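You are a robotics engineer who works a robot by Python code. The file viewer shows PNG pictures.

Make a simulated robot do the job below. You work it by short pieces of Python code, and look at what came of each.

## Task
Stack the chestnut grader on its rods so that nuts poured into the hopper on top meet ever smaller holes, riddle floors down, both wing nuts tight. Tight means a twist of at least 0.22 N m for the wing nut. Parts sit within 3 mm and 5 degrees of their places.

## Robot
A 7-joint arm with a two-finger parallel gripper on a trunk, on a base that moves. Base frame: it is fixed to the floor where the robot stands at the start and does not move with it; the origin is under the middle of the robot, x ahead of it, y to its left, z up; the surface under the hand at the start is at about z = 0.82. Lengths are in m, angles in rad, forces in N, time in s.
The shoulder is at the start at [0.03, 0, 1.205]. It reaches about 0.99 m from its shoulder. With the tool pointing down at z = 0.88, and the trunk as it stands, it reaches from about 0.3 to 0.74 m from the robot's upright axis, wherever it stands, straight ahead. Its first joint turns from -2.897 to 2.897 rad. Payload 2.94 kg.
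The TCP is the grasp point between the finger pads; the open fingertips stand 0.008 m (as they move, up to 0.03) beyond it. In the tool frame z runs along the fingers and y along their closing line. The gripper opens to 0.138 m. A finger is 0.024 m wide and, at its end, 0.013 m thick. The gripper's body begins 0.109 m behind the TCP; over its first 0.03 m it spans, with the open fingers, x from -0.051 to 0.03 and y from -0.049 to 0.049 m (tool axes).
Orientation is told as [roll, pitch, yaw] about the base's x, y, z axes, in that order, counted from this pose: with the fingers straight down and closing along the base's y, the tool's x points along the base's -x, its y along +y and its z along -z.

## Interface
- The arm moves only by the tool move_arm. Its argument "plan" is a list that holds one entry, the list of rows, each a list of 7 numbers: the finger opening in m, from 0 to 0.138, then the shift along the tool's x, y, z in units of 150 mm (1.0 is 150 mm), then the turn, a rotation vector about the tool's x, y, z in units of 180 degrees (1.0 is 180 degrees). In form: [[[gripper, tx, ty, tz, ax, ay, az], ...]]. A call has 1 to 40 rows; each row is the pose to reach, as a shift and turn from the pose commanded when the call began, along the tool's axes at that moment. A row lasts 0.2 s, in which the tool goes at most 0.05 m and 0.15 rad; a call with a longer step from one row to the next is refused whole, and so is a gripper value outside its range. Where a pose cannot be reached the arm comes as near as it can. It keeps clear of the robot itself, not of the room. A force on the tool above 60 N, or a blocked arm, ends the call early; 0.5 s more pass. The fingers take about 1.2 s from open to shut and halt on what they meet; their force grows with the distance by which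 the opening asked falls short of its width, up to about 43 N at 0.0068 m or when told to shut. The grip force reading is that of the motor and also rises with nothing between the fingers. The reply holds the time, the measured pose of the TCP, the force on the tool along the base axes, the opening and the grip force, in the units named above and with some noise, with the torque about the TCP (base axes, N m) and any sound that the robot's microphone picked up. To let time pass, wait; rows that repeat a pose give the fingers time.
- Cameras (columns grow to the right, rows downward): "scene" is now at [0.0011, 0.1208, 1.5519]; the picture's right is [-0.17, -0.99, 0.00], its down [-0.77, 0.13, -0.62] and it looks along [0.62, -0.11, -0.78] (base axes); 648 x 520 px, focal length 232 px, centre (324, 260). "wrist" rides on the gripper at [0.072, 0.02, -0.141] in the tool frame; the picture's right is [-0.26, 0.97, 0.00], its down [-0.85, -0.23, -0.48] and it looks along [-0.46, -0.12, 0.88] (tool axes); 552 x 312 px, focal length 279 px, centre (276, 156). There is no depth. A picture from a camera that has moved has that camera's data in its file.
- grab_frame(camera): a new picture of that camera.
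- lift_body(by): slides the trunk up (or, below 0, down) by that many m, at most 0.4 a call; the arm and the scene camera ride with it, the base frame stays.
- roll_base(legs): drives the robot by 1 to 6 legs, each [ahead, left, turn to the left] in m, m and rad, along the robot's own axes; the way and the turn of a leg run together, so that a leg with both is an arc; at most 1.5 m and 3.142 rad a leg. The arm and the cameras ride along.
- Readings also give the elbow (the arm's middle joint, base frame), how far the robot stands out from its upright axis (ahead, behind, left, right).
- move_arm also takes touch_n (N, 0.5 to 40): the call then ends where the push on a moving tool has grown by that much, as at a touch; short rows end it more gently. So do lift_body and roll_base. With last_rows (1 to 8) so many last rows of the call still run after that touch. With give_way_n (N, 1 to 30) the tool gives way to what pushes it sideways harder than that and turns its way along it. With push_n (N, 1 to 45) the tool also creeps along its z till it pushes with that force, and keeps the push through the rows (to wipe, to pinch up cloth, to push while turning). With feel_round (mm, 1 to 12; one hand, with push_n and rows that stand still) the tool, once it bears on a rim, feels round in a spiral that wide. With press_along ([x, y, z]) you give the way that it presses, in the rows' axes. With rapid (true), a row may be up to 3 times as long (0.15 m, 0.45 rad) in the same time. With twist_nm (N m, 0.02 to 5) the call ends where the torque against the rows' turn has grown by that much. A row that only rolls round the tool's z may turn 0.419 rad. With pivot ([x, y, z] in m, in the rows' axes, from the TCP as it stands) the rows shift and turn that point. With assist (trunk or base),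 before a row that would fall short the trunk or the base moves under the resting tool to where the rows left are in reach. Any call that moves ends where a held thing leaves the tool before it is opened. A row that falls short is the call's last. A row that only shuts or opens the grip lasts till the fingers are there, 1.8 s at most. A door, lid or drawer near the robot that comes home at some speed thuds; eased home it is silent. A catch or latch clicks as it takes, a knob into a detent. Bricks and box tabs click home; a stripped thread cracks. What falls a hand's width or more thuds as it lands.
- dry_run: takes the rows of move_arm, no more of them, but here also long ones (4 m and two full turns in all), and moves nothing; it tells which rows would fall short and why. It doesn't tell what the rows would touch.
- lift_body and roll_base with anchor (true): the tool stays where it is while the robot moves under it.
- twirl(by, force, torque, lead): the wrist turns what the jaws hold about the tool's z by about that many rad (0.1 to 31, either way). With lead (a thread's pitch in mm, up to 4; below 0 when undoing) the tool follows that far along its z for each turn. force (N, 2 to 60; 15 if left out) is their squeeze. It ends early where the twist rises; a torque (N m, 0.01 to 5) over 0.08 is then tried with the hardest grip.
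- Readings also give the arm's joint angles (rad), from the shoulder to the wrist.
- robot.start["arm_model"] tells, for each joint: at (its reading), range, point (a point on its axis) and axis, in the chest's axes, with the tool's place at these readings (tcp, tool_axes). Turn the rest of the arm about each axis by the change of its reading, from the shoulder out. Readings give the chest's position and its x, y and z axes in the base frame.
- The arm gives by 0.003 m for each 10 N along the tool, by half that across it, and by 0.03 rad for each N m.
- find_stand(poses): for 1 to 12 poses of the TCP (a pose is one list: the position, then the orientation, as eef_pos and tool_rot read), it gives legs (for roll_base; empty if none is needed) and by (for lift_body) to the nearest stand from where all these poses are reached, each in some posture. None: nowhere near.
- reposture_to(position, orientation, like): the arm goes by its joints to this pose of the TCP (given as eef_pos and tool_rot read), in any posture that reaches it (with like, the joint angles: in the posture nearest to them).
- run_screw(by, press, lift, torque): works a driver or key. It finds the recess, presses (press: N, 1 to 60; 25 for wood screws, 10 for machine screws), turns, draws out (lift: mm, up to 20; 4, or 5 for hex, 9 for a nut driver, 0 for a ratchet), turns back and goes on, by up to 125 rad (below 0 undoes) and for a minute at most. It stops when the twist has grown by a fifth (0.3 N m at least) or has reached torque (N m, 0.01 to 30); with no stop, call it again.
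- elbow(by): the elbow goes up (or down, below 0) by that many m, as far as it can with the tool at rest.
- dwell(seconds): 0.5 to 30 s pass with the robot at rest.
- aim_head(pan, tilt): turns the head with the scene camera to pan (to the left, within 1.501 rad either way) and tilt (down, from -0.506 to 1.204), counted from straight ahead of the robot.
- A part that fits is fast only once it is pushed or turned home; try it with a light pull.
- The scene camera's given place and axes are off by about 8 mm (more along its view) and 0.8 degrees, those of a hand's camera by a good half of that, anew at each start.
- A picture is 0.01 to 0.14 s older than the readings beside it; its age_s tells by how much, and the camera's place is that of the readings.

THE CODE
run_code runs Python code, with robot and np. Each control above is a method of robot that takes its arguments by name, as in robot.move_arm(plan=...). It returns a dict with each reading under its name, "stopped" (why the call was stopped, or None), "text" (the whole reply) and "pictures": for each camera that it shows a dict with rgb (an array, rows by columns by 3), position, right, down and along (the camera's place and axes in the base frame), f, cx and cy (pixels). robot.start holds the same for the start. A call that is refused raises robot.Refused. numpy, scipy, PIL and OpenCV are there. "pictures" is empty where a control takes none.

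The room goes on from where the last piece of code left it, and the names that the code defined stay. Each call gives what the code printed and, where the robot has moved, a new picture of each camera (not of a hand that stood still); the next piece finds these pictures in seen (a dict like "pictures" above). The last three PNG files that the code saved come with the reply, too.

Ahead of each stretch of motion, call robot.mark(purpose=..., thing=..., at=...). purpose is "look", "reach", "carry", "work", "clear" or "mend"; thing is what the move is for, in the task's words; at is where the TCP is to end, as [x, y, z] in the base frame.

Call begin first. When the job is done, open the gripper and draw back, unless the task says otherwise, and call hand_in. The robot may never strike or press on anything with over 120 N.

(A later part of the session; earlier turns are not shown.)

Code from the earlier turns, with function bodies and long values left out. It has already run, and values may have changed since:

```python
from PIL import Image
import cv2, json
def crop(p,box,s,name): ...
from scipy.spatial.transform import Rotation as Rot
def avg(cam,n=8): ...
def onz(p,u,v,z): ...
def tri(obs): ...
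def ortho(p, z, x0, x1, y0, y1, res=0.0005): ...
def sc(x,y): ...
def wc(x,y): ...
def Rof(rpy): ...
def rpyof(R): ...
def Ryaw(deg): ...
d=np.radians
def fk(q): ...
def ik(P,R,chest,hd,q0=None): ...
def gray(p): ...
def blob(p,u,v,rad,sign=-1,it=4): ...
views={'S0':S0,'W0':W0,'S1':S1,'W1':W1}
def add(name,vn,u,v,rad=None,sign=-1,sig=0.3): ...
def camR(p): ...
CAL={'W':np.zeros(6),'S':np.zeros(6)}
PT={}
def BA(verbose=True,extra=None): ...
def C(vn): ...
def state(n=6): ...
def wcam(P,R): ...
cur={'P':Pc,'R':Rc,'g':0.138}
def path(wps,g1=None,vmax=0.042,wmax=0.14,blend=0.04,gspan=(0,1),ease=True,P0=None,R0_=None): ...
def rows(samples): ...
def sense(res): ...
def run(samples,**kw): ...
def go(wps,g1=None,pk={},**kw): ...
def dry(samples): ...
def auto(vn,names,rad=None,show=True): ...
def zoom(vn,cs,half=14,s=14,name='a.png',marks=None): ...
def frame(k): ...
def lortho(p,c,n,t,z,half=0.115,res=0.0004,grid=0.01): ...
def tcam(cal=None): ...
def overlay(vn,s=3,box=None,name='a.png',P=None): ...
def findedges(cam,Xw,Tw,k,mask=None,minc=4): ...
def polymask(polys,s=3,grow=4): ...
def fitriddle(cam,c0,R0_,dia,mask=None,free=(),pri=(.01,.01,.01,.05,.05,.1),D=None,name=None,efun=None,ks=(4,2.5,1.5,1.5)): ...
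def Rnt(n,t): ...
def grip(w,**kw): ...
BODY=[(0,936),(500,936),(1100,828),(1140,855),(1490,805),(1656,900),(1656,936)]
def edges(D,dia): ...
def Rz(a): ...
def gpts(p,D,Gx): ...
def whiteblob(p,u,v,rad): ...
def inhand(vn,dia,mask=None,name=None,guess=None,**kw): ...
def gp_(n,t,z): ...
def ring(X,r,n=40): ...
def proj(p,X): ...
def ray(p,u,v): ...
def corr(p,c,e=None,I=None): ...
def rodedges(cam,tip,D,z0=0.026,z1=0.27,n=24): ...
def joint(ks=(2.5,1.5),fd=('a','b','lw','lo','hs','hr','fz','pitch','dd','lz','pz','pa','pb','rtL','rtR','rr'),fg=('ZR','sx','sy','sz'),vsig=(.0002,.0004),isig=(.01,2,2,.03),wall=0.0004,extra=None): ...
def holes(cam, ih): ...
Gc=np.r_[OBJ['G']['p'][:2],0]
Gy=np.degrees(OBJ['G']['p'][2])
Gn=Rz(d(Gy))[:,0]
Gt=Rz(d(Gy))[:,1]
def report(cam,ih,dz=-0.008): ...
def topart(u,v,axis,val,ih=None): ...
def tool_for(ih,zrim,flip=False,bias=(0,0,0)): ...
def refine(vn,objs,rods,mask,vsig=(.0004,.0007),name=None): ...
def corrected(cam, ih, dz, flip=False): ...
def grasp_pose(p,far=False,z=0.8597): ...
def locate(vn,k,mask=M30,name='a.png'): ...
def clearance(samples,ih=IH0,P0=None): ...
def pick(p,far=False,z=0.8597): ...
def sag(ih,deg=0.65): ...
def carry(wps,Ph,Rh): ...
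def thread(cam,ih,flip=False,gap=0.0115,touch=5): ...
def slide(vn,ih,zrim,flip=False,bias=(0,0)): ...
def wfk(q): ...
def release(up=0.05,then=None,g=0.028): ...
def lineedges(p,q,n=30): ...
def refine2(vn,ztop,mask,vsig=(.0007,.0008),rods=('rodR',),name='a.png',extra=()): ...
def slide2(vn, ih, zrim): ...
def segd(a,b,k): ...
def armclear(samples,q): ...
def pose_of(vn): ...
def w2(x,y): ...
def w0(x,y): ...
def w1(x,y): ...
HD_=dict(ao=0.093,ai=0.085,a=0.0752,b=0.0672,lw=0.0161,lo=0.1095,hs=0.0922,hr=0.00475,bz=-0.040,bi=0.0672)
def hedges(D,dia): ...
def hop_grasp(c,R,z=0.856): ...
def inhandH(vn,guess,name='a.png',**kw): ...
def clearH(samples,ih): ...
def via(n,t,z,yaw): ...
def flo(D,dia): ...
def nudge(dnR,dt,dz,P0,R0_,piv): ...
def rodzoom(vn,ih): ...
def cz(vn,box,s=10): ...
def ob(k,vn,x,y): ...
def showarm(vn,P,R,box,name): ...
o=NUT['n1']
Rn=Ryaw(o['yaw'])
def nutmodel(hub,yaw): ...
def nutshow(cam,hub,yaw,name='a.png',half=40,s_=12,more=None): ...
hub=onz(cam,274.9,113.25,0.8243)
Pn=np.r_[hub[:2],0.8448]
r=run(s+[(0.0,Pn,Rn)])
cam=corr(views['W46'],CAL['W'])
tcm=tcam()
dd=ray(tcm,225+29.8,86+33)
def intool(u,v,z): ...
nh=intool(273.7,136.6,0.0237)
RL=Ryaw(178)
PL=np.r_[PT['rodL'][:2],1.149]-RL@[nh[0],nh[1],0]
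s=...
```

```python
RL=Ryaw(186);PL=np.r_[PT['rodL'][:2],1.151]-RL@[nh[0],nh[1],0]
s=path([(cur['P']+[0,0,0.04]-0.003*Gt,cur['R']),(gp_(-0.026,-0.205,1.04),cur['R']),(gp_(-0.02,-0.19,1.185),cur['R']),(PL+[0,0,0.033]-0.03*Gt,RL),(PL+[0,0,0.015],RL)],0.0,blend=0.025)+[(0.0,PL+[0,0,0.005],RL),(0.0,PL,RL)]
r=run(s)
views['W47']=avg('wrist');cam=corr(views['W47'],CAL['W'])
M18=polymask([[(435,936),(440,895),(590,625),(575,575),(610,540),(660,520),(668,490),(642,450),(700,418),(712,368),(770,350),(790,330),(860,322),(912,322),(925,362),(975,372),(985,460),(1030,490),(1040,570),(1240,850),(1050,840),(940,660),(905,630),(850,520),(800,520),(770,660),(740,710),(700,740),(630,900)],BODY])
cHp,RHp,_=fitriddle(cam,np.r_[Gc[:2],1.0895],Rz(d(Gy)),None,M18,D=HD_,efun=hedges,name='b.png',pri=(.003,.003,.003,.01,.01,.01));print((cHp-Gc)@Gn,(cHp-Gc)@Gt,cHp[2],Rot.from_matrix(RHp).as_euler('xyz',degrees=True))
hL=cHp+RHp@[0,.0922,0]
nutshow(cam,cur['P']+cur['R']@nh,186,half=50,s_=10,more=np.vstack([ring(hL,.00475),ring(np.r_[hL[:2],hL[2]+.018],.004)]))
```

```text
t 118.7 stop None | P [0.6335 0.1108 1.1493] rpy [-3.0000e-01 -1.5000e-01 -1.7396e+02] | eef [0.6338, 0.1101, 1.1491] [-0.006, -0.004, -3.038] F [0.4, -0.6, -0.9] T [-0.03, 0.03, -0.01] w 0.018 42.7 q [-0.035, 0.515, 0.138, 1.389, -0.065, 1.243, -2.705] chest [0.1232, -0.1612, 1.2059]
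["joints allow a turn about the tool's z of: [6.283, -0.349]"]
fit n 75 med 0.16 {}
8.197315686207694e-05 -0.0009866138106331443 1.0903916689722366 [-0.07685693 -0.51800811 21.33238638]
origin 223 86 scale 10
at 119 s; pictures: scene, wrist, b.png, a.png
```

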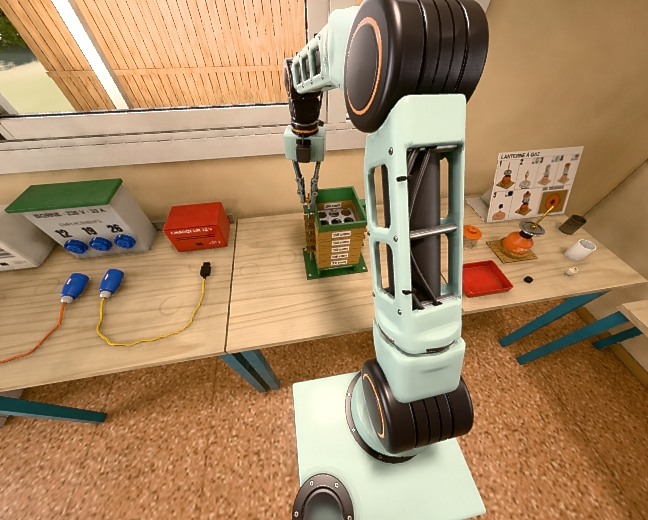

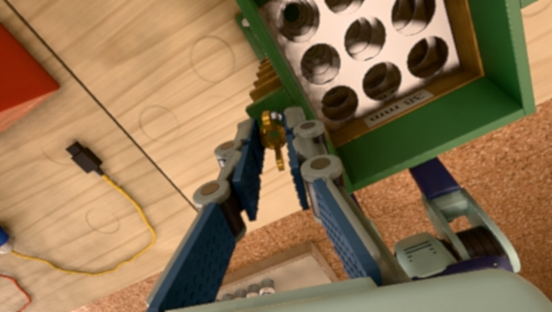

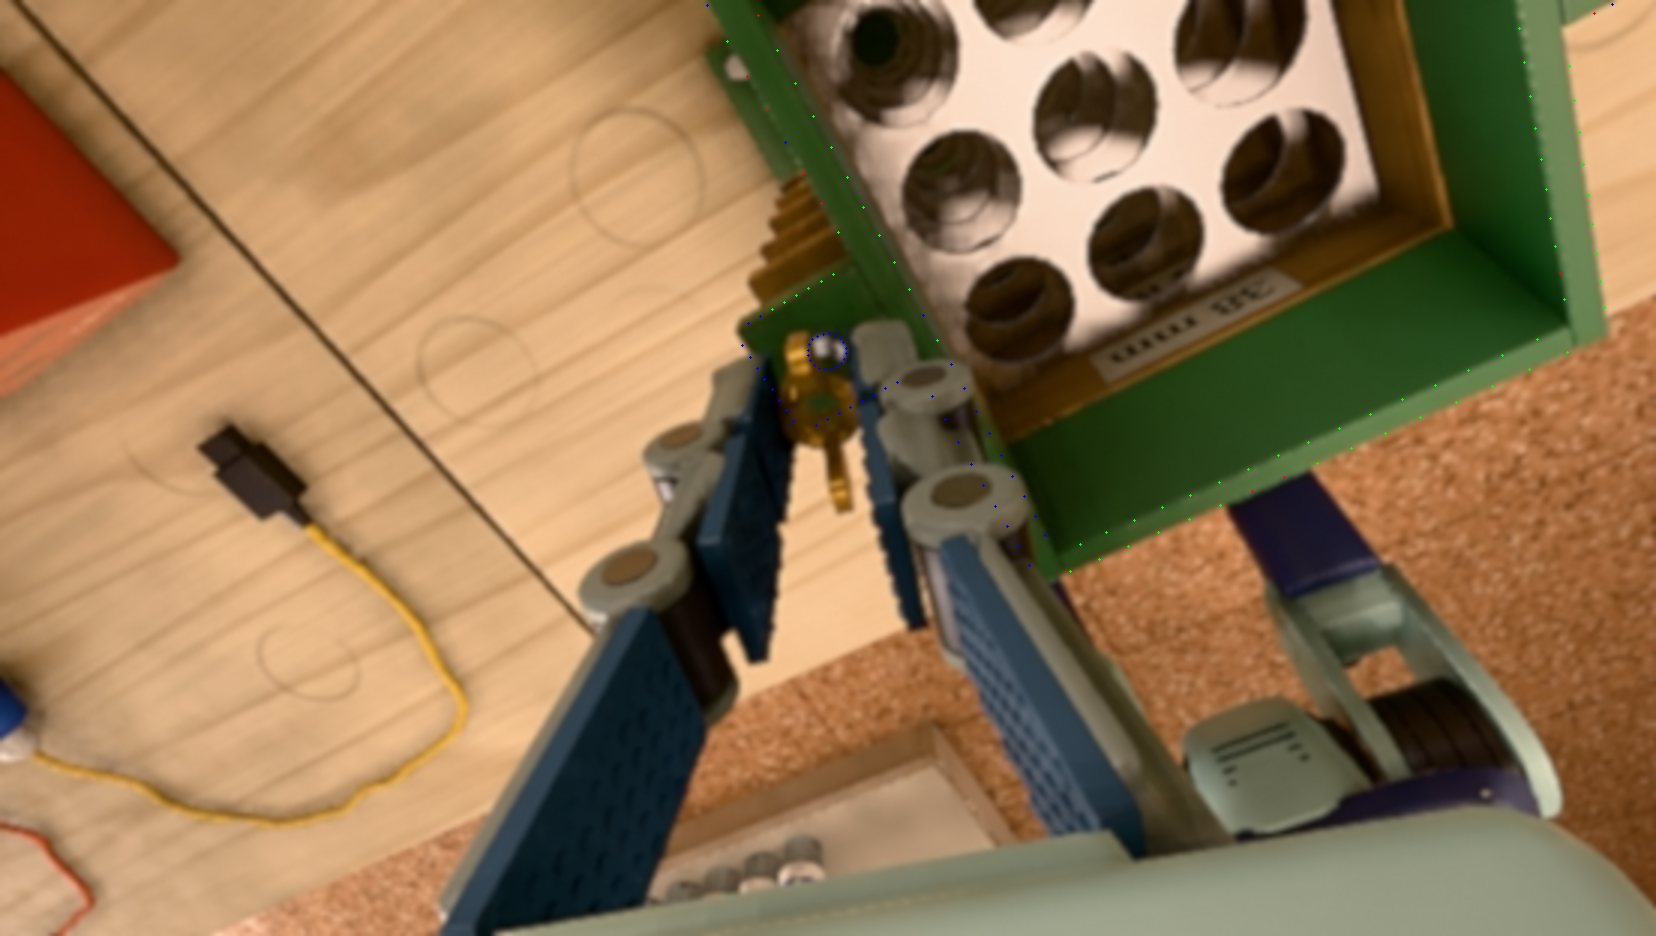

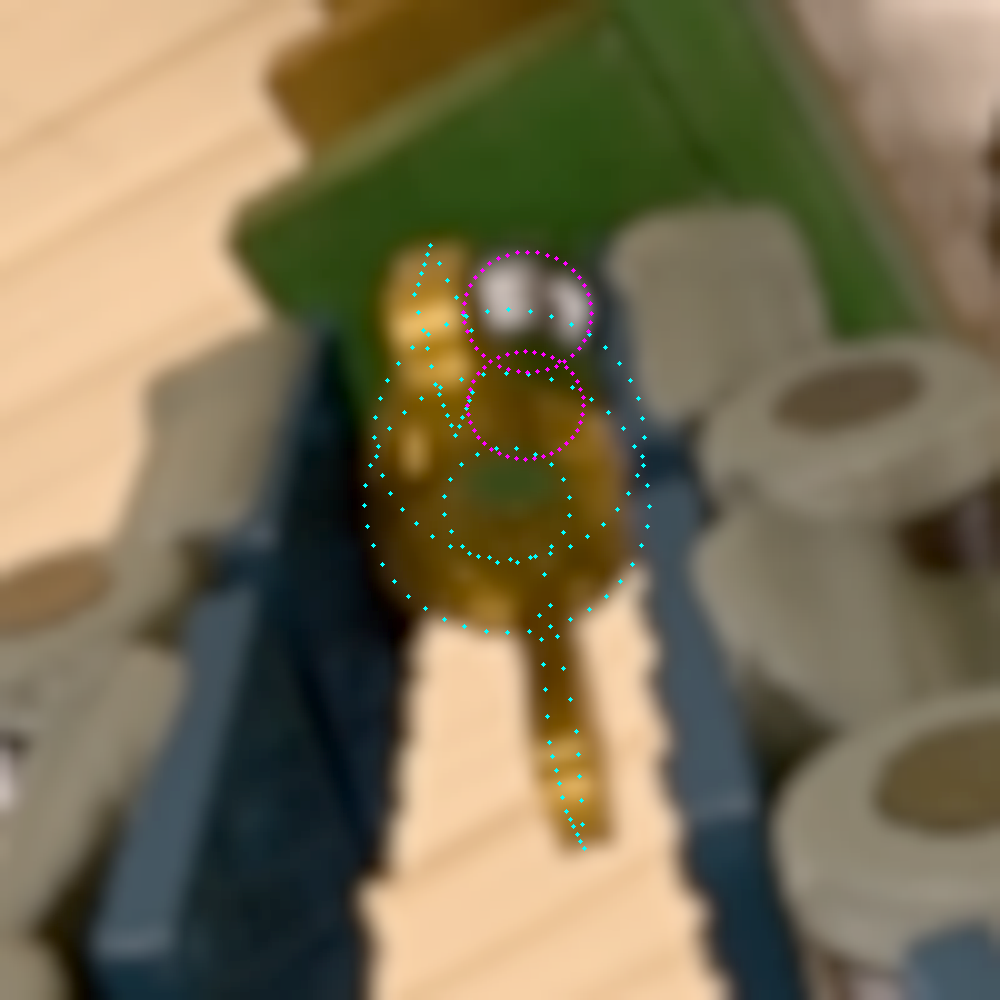

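```python
nb=cur['P']+cur['R']@np.r_[nh[:2],0.034];rod=hL+0.0002*Gt;e=rod-nb;print('rod-nut n,t mm',e@Gn*1e3,e@Gt*1e3,'gap',nb[2]-(hL[2]+.0175))
Rv=Ryaw(186);P0=np.r_[rod[:2],nb[2]]-Rv@np.r_[nh[:2],0.034]
r=run([(0.0,P0+[0,0,-z],Rv) for z in(0.002,0.004,0.006,0.008,0.010,0.012,0.014,0.016,0.018,0.020)],touch_n=4)
def nutlook(vn,name='a.png',mask=None):
    views[vn]=avg('wrist');cam=corr(views[vn],CAL['W'])
    cHp,RHp,_=fitriddle(cam,np.r_[Gc[:2],1.0895],Rz(d(Gy)),None,M18 if mask is None else mask,D=HD_,efun=hedges,pri=(.003,.003,.003,.003,.003,.005))
    side=1 if (cur['P']-Gc)@Gt>0 else -1;hL=cHp+RHp@[0,side*.0922,0];q=cur['R'].T@(hL-cur['P']);print('lug hole in tool mm',(q*1e3).round(2))
    nutshow(cam,cur['P']+cur['R']@nh,np.degrees(rpyof(cur['R'])[2]),half=50,s_=10,more=np.vstack([ring(hL,.00475),ring(np.r_[hL[:2],hL[2]+.0175],.004)]),name=name);return q
q=nutlook('W48')
```

```text
rod-nut n,t mm -0.8014361505538616 -0.5637503604574973 gap 0.007531728025316875
t 120.4 stop stopped in row 6: the force on the tool changed by as much as was asked; the commanded pose now lies on the row's line, as far along as the tool got | P [0.6326 0.1106 1.1434] rpy [   0.23   -0.21 -174.17] | eef [0.6319, 0.1097, 1.1426] [0.003, -0.003, -3.037] F [0.5, 0.6, 0.6] T [0.01, -0.01, -0.01] w 0.018 42.8 q [-0.038, 0.518, 0.138, 1.403, -0.073, 1.229, -2.698] chest [0.1232, -0.1612, 1.2058]
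["joints allow a turn about the tool's z of: [6.283, -0.349]", "stopped in row 6: the force on the tool changed by as much as was asked; the commanded pose now lies on the row's line, as far along as the tool got"]
fit n 74 med 0.13 {}
lug hole in tool mm [-0.38  0.49 52.46]
origin 223 86 scale 10
at 120 s; pictures: scene, wrist, a.png
```

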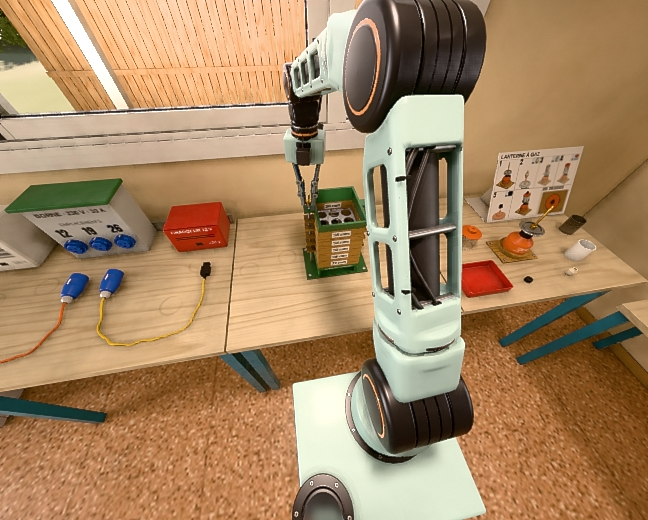

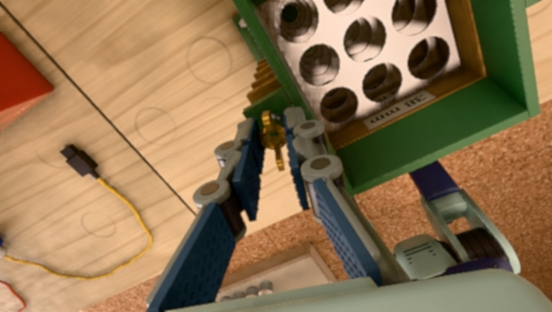

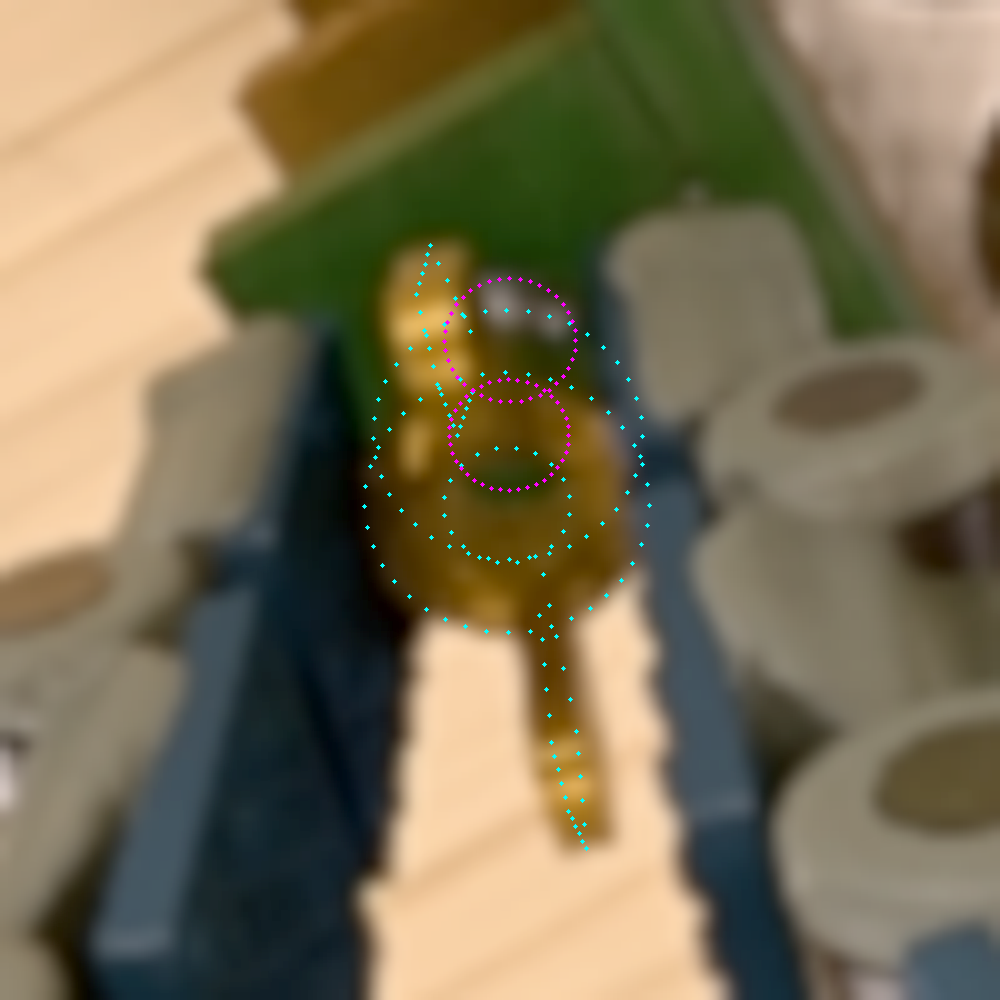

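```python
def roll(total,g,step=0.4,**kw):
    n=int(np.ceil(abs(total)/step));pl=[[g,0,0,0,0,0,float(total*(i+1)/n/np.pi)] for i in range(n)]
    res=robot.move_arm(plan=[pl],**kw);cur['g']=g;sense(res);return res
robot.mark(purpose='work',thing='wing nut',at=cur['P'].round(4).tolist())
r=roll(5.5,0.0,step=0.3,push_n=6,twist_nm=0.25,pivot=[-0.0004,0.0005,0.0])
q=nutlook('W49')
```

```text
t 124.6 stop None | P [0.6319 0.1106 1.1305] rpy [   0.26    0.25 -129.21] | eef [0.6333, 0.1103, 1.1311] [0.006, 0.003, -2.256] F [5.8, 2.6, 3.2] T [0.15, -0.09, 0.02] w 0.018 43.2 q [-0.693, 0.674, -0.885, 1.428, 0.525, 1.281, 2.389] chest [0.123, -0.1612, 1.2063]
["joints allow a turn about the tool's z of: [0.873, -5.934]"]
fit n 130 med 0.24 {}
lug hole in tool mm [-2.44  0.51 40.79]
origin 223 86 scale 10
at 125 s; pictures: scene, wrist, a.png
```

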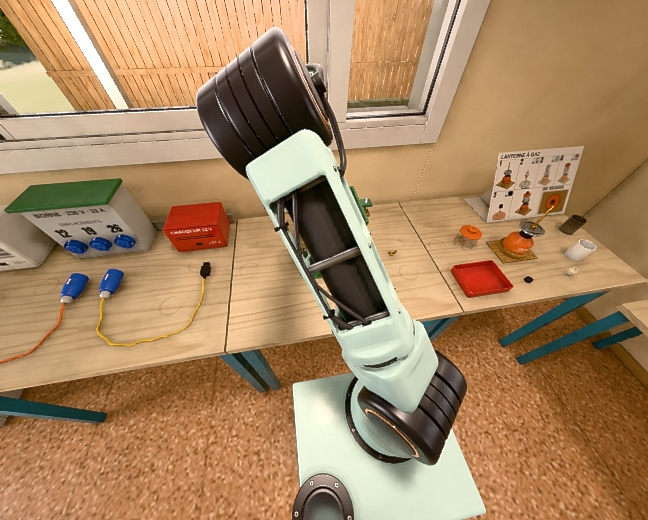

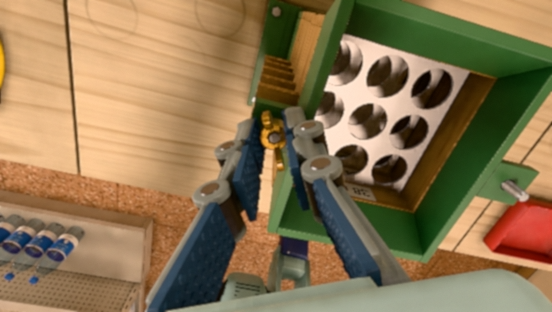

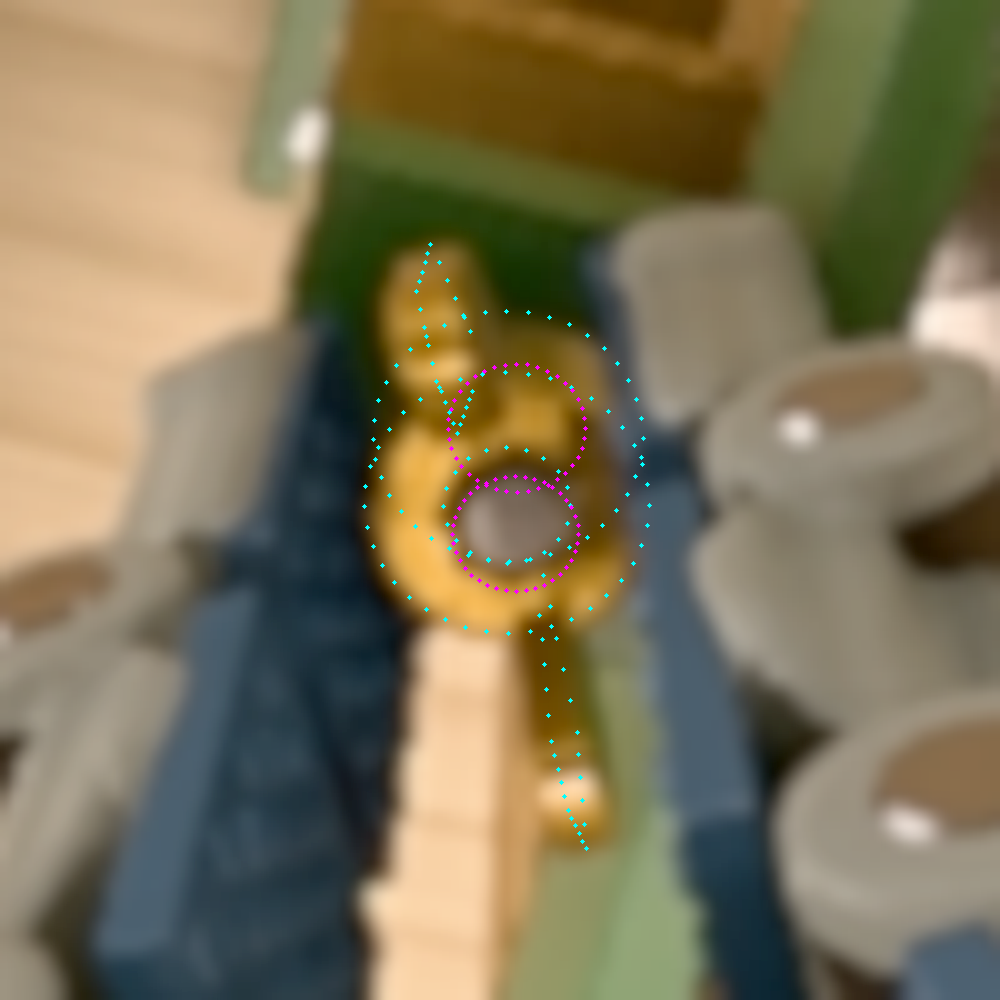

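```python
r=roll(0.45,0.0,step=0.3,push_n=4,twist_nm=0.25,pivot=[-0.001,0.0006,0.0])
zA=cur['P'][2]
def unwind(total,g=0.052,dz=0.0,dxy=(0,0)):
    # open, then roll back; the small shift (base frame) is made in the opening row
    sh=(cur['R'].T@np.r_[dxy[0],dxy[1],dz]/0.15).tolist();n=int(np.ceil(abs(total)/0.41))
    pl=[[g,0,0,0,0,0,0]]+[[g]+sh+[0,0,0]]*(1 if np.any(sh) else 0)+[[g]+sh+[0,0,float(-total*(i+1)/n/np.pi)] for i in range(n)]
    res=robot.move_arm(plan=[pl]);cur['g']=g;sense(res);return res
r=unwind(2*np.pi,dz=0.002)
views['W50']=avg('wrist');cam=corr(views['W50'],CAL['W'])
nutshow(cam,np.r_[PT['rodL'][:2],zA-0.0237],np.degrees(rpyof(cur['R'])[2]),half=50,s_=10)
```

```text
t 125.4 stop None | P [0.6343 0.111  1.1301] rpy [ 1.7000e-01  5.0000e-02 -1.5478e+02] | eef [0.6336, 0.1101, 1.131] [0.003, 0.003, -2.702] F [4.4, 0.9, 2.6] T [0.07, -0.15, 0.03] w 0.018 42.9 q [-0.731, 0.716, -0.97, 1.422, 0.592, 1.311, 2.794] chest [0.1226, -0.1612, 1.2064]
["joints allow a turn about the tool's z of: [0.349, -6.283]"]
t 130.4 stop None | P [0.6314 0.1098 1.1286] rpy [ 3.7000e-01  6.0000e-02 -1.5444e+02] | eef [0.6314, 0.1088, 1.1293] [0.007, 0.003, -2.696] F [-0.2, -0.7, 0.1] T [0.02, -0.02, 0.02] w 0.0515 0.1 q [0.101, 0.541, 0.346, 1.431, -0.195, 1.204, -2.951] chest [0.1225, -0.1612, 1.2059]
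["joints allow a turn about the tool's z of: [6.283, -0.524]"]
origin 221 85 scale 10
at 130 s; pictures: scene, wrist, a.png
```

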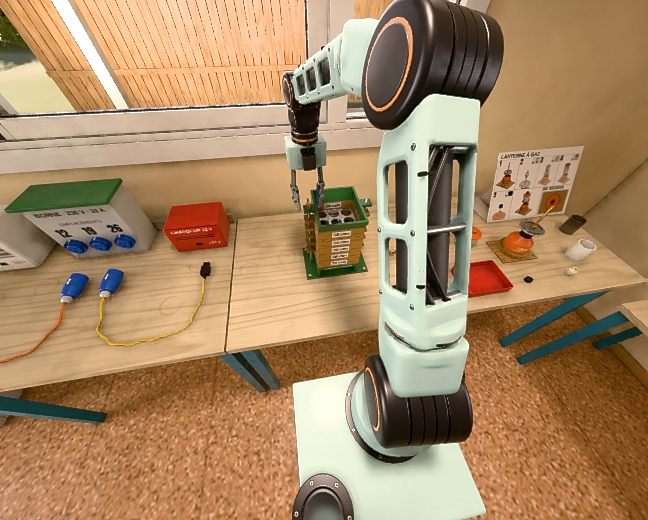

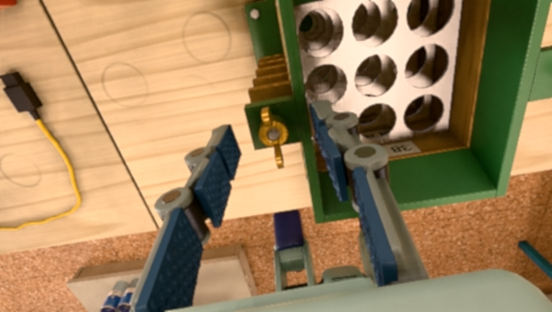

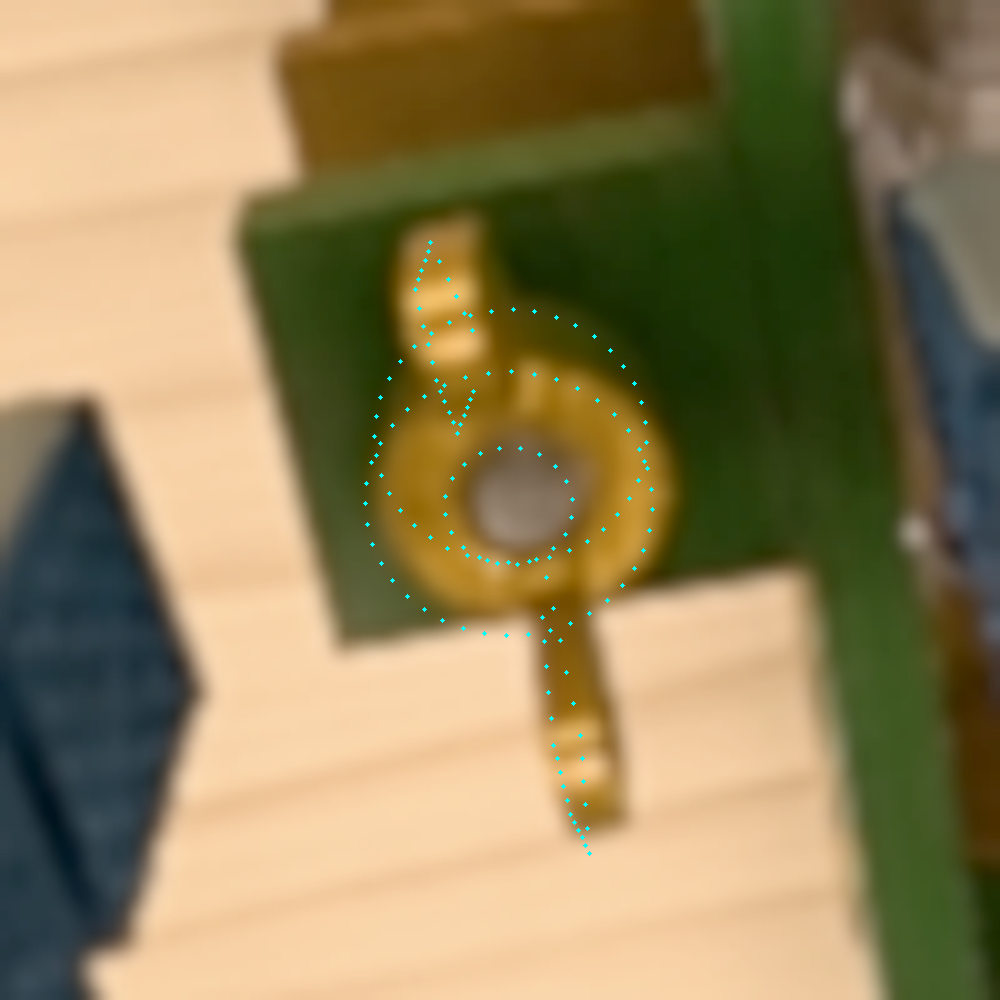

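```python
ax=intool(273.0,134.8,cur['P'][2]-1.1083);print('rod axis in tool',ax*1e3)
def regrip(ax,zt):
    P=cur['P']+cur['R']@np.r_[ax[0],ax[1]-0.0003,0];P[2]=zt;Rv=Ryaw(np.degrees(rpyof(cur['R'])[2]))
    return run([(0.04,P,Rv),(0.0,P,Rv)])
r=regrip(ax,1.1332)
z0=cur['P'][2]
r=roll(2*np.pi-0.05,0.0,push_n=3,twist_nm=0.15)
print('dz',(cur['P'][2]-z0)*1e3);q=nutlook('W51')
```

```text
rod axis in tool [ 2.26936     0.87693707 20.29699808]
t 131.3 stop None | P [0.6338 0.1104 1.1362] rpy [-1.0000e-02 -3.0000e-01 -1.5495e+02] | eef [0.6334, 0.1097, 1.1365] [-0.002, -0.005, -2.705] F [0.7, 0.5, -0.1] T [-0.03, 0.0, 0.02] w 0.0181 41.1 q [0.105, 0.546, 0.347, 1.405, -0.188, 1.227, -2.953] chest [0.123, -0.1617, 1.2045]
["joints allow a turn about the tool's z of: [6.283, -0.524]"]
t 135.3 stop None | P [0.6345 0.1114 1.1339] rpy [-1.2000e-01 -1.1000e-01 -1.5205e+02] | eef [0.6345, 0.1103, 1.134] [-0.002, -0.003, -2.654] F [0.3, 1.3, 2.6] T [0.1, 0.06, 0.0] w 0.0181 42.6 q [-0.661, 0.663, -0.841, 1.41, 0.497, 1.293, 2.806] chest [0.123, -0.1617, 1.2045]
["joints allow a turn about the tool's z of: [0.524, -6.283]"]
dz -2.308240136445816
fit n 79 med 0.22 {}
lug hole in tool mm [-2.03  0.64 44.04]
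origin 223 86 scale 10
at 135 s; pictures: scene, wrist, a.png
```

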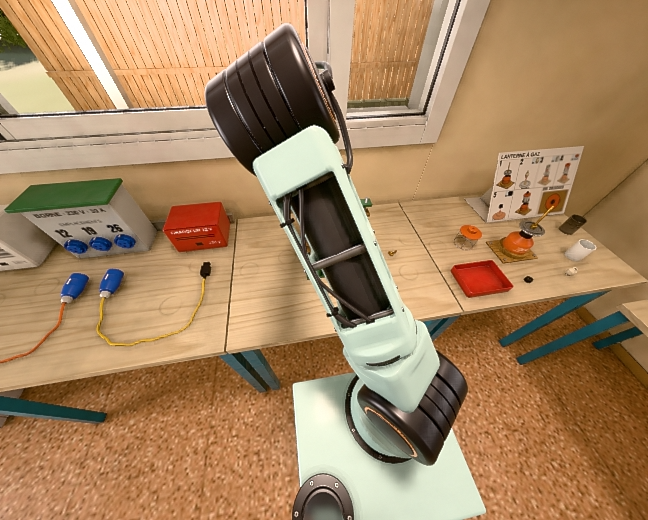

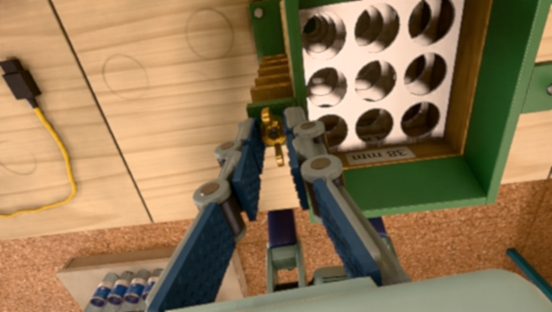

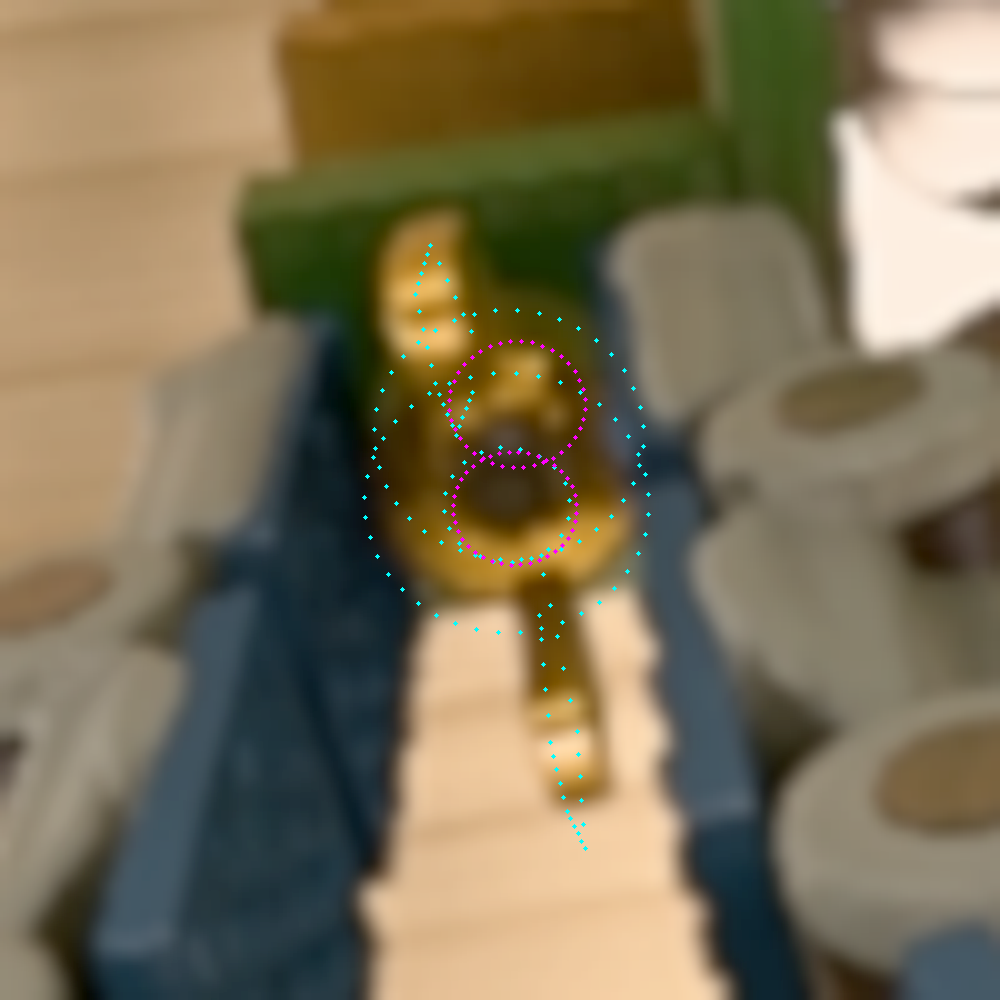

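```python
r=unwind(2*np.pi,dz=0.0)
def nutopen(vn,zh,name='a.png'):
    views[vn]=avg('wrist');cam=corr(views[vn],CAL['W']);M52=polymask([[(400,936),(405,890),(490,640),(455,600),(480,570),(540,555),(570,520),(550,470),(615,440),(635,385),(690,372),(722,460),(690,540),(660,680),(600,720),(570,900)],[(925,310),(985,298),(1005,335),(1070,340),(1085,425),(1165,450),(1175,540),(1285,830),(1130,850),(1060,610),(1000,590)],BODY])
    cHp,RHp,_=fitriddle(cam,np.r_[Gc[:2],1.0895],Rz(d(Gy)),None,M52,D=HD_,efun=hedges,pri=(.003,.003,.003,.003,.003,.005))
    side=1 if (cur['P']-Gc)@Gt>0 else -1;hL=cHp+RHp@[0,side*.0922,0];q=cur['R'].T@(hL-cur['P']);print('lug hole in tool mm',(q*1e3).round(2))
    # hub top: fit its outer circle on the rod's axis, 18.3 mm tip height assumed for the tip disc
    nutshow(cam,np.r_[hL[:2],hL[2]+zh],np.degrees(rpyof(cur['R'])[2]),half=36,s_=14,more=ring(np.r_[hL[:2],hL[2]+.0183],.0033),name=name);return q
q=nutopen('W52',0.0145)
```

```text
t 139.6 stop None | P [0.6333 0.1103 1.1326] rpy [ 9.0000e-02 -2.7000e-01 -1.5186e+02] | eef [0.6342, 0.109, 1.1325] [0.001, -0.004, -2.653] F [0.4, -0.5, -0.3] T [-0.02, -0.01, -0.01] w 0.0517 0.0 q [0.164, 0.562, 0.44, 1.412, -0.246, 1.225, -2.965] chest [0.123, -0.1616, 1.205]
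["joints allow a turn about the tool's z of: [6.283, -0.524]"]
fit n 130 med 0.25 {}
lug hole in tool mm [-2.39  0.59 43.24]
origin 238 100 scale 14
at 140 s; pictures: scene, wrist, a.png
```

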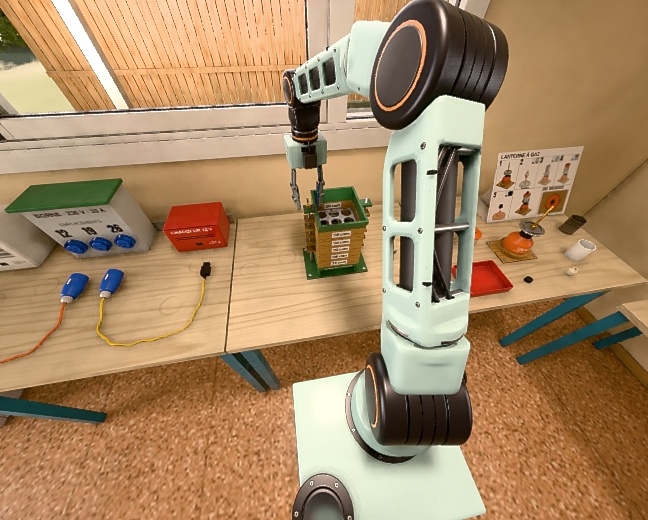

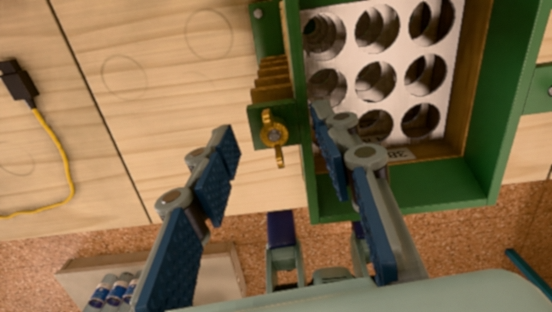

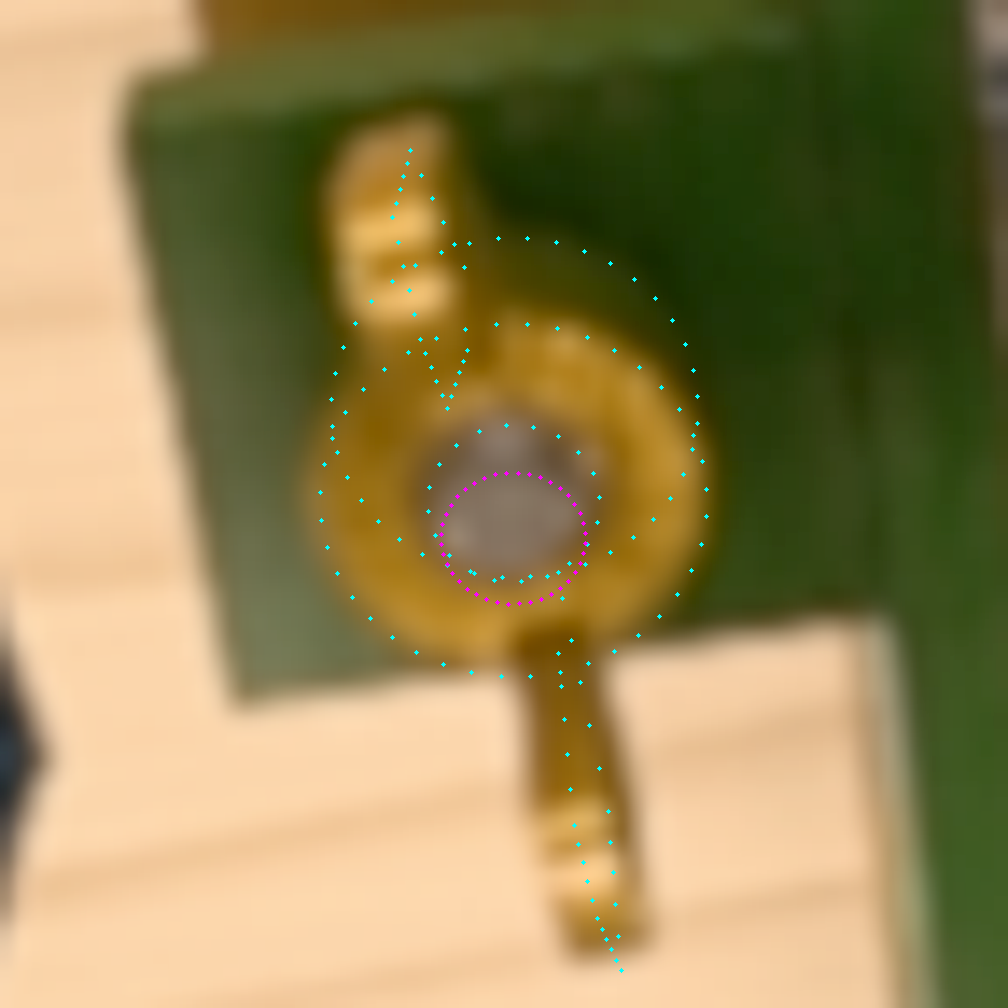

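```python
r=regrip(np.array([-0.0012,0.0003]),cur['P'][2]-0.0012)
z0=cur['P'][2]
r=roll(2*np.pi,0.0,push_n=3,twist_nm=0.12)
print('dz',(cur['P'][2]-z0)*1e3);q=nutlook('W53')
if not r['stopped']:
    r=unwind(2*np.pi,dz=0.0);q=nutopen('W54',0.0125,name='b.png')
```

```text
t 140.5 stop None | P [0.6324 0.1101 1.1319] rpy [-3.1000e-01 -8.0000e-02 -1.5204e+02] | eef [0.6324, 0.1087, 1.1326] [-0.004, -0.002, -2.654] F [-0.3, -0.9, 0.0] T [-0.07, 0.0, 0.0] w 0.0177 39.4 q [0.171, 0.557, 0.443, 1.422, -0.237, 1.216, -2.969] chest [0.1231, -0.1618, 1.2049]
["joints allow a turn about the tool's z of: [6.283, -0.524]"]
t 144.5 stop None | P [0.6325 0.1098 1.1314] rpy [  -0.4     0.24 -152.03] | eef [0.6337, 0.1095, 1.1308] [-0.005, 0.005, -2.653] F [0.5, 0.3, 3.2] T [-0.04, 0.03, 0.0] w 0.0177 43.3 q [-0.632, 0.635, -0.78, 1.431, 0.461, 1.257, 2.827] chest [0.1229, -0.1618, 1.205]
["joints allow a turn about the tool's z of: [0.524, -6.283]"]
dz -0.46514373254114005
fit n 66 med 0.16 {}
lug hole in tool mm [-0.92 -0.1  39.58]
origin 223 86 scale 10
t 148.8 stop None | P [0.6313 0.1112 1.1302] rpy [  -0.22   -0.19 -151.65] | eef [0.633, 0.1105, 1.1287] [-0.003, -0.003, -2.648] F [0.2, 1.2, 0.5] T [0.02, 0.0, -0.01] w 0.0515 0.1 q [0.209, 0.572, 0.508, 1.424, -0.279, 1.222, -2.944] chest [0.1229, -0.1615, 1.2045]
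["joints allow a turn about the tool's z of: [6.283, -0.524]"]
fit n 117 med 0.2 {}
lug hole in tool mm [-1.37  1.86 40.17]
origin 240 98 scale 14
at 149 s; pictures: scene, wrist, a.png, b.png
```

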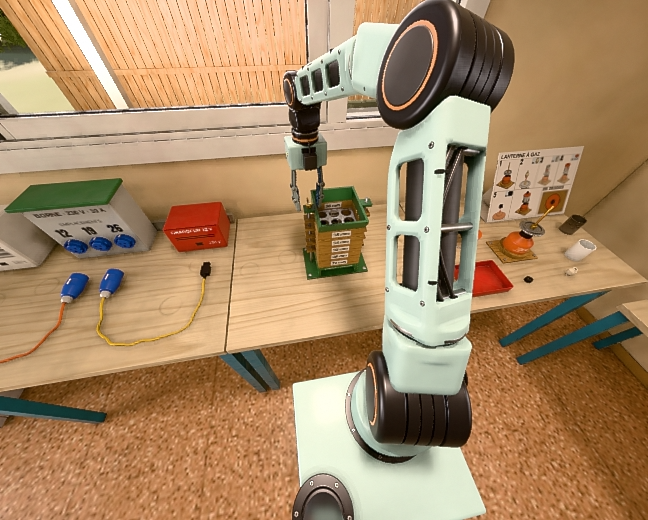

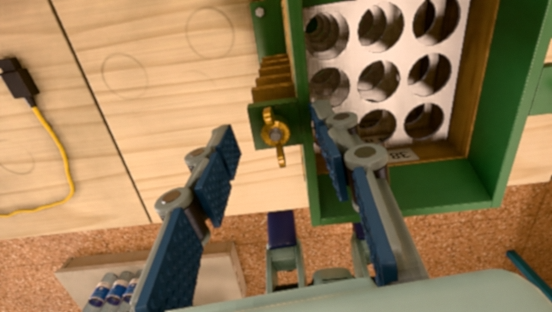

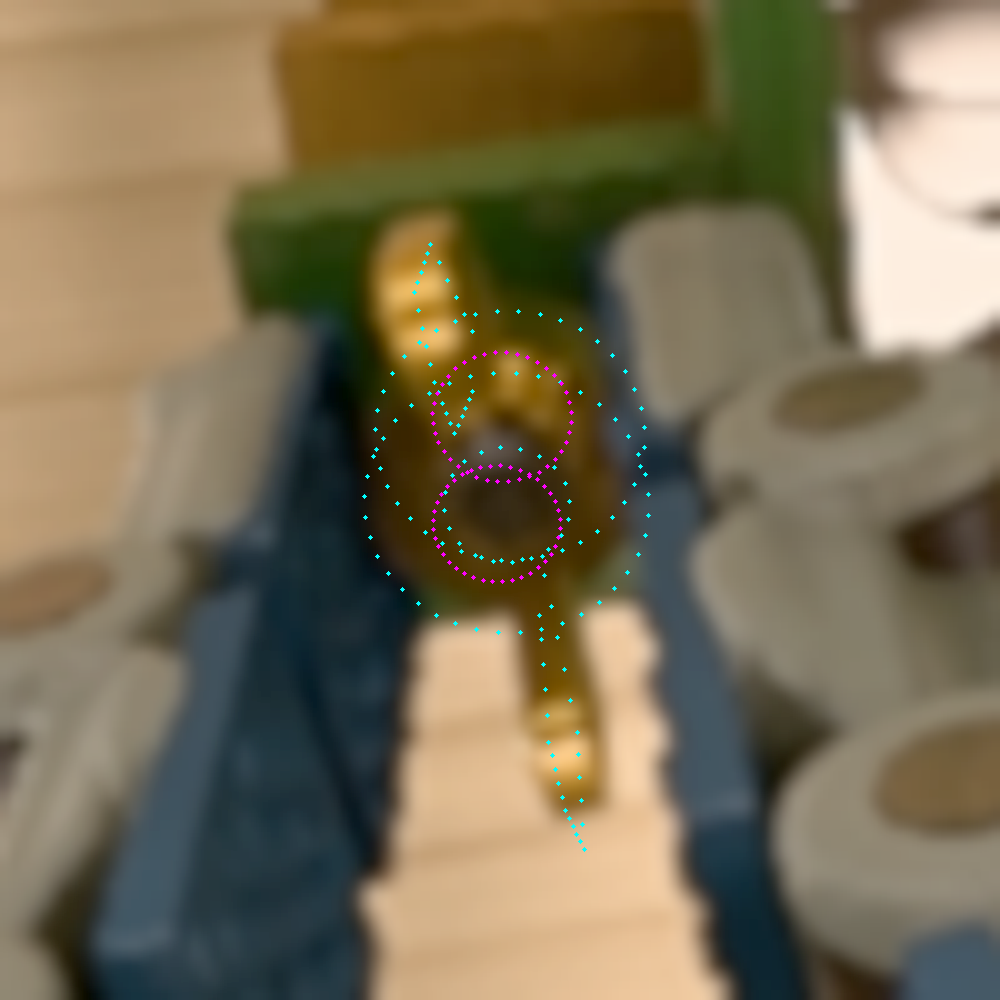

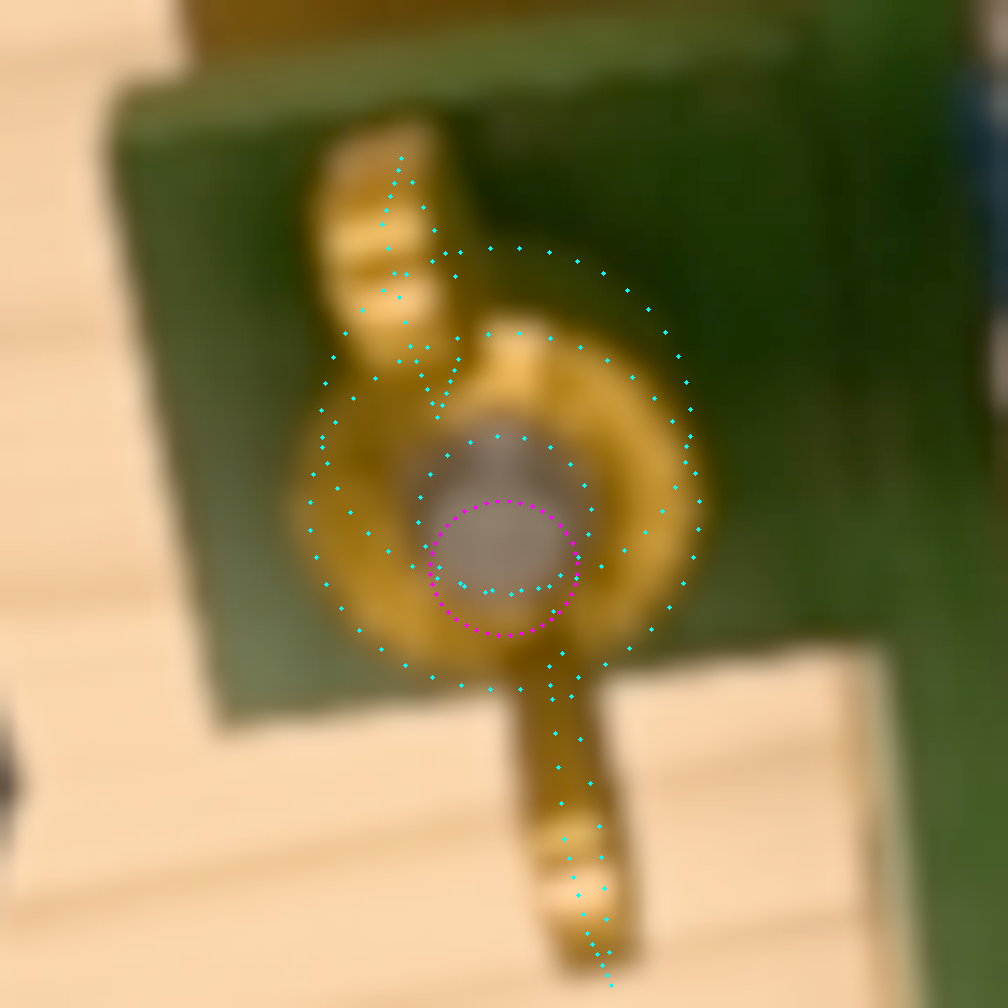

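```python
def regrip(ax,zt,g=0.0):
    P=cur['P']+cur['R']@np.r_[ax[0],ax[1]-0.0003,0];P[2]=zt;Rv=Ryaw(np.degrees(rpyof(cur['R'])[2]))
    return run([(0.04,P,Rv),(g,P,Rv)])
r=regrip(np.array([-0.0006,0.0013]),cur['P'][2]-0.0008,g=0.0145)
z0=cur['P'][2];y0=rpyof(cur['R'])[2]
r=roll(2*np.pi,0.0145,step=0.25,push_n=2.5,twist_nm=0.1)
print('dz',(cur['P'][2]-z0)*1e3,'turned',(y0-rpyof(cur['R'])[2]-0.1)%(2*np.pi)+0.1);q=nutlook('W55')
```

```text
t 149.5 stop None | P [0.6318 0.1103 1.1288] rpy [-1.4000e-01  1.5000e-01 -1.5202e+02] | eef [0.6322, 0.1087, 1.1279] [-0.002, 0.003, -2.656] F [-0.6, 1.7, 0.3] T [0.02, -0.01, 0.0] w 0.0179 20.0 q [0.215, 0.564, 0.506, 1.438, -0.279, 1.208, -2.941] chest [0.123, -0.1616, 1.2045]
["joints allow a turn about the tool's z of: [6.283, -0.524]"]
t 155.1 stop None | P [0.6341 0.1109 1.1269] rpy [-9.0000e-02  4.4000e-01 -1.5216e+02] | eef [0.6332, 0.1094, 1.1269] [-0.002, 0.009, -2.654] F [3.5, 4.5, 1.7] T [0.02, -0.12, 0.08] w 0.0169 13.1 q [-0.609, 0.625, -0.735, 1.436, 0.431, 1.236, 2.85] chest [0.1234, -0.1614, 1.2045]
["joints allow a turn about the tool's z of: [0.524, -6.283]"]
dz -1.883636200901151 turned 6.285588311405108
fit n 65 med 0.16 {}
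lug hole in tool mm [-1.72  0.39 36.06]
origin 223 86 scale 10
at 155 s; pictures: scene, wrist, a.png
```

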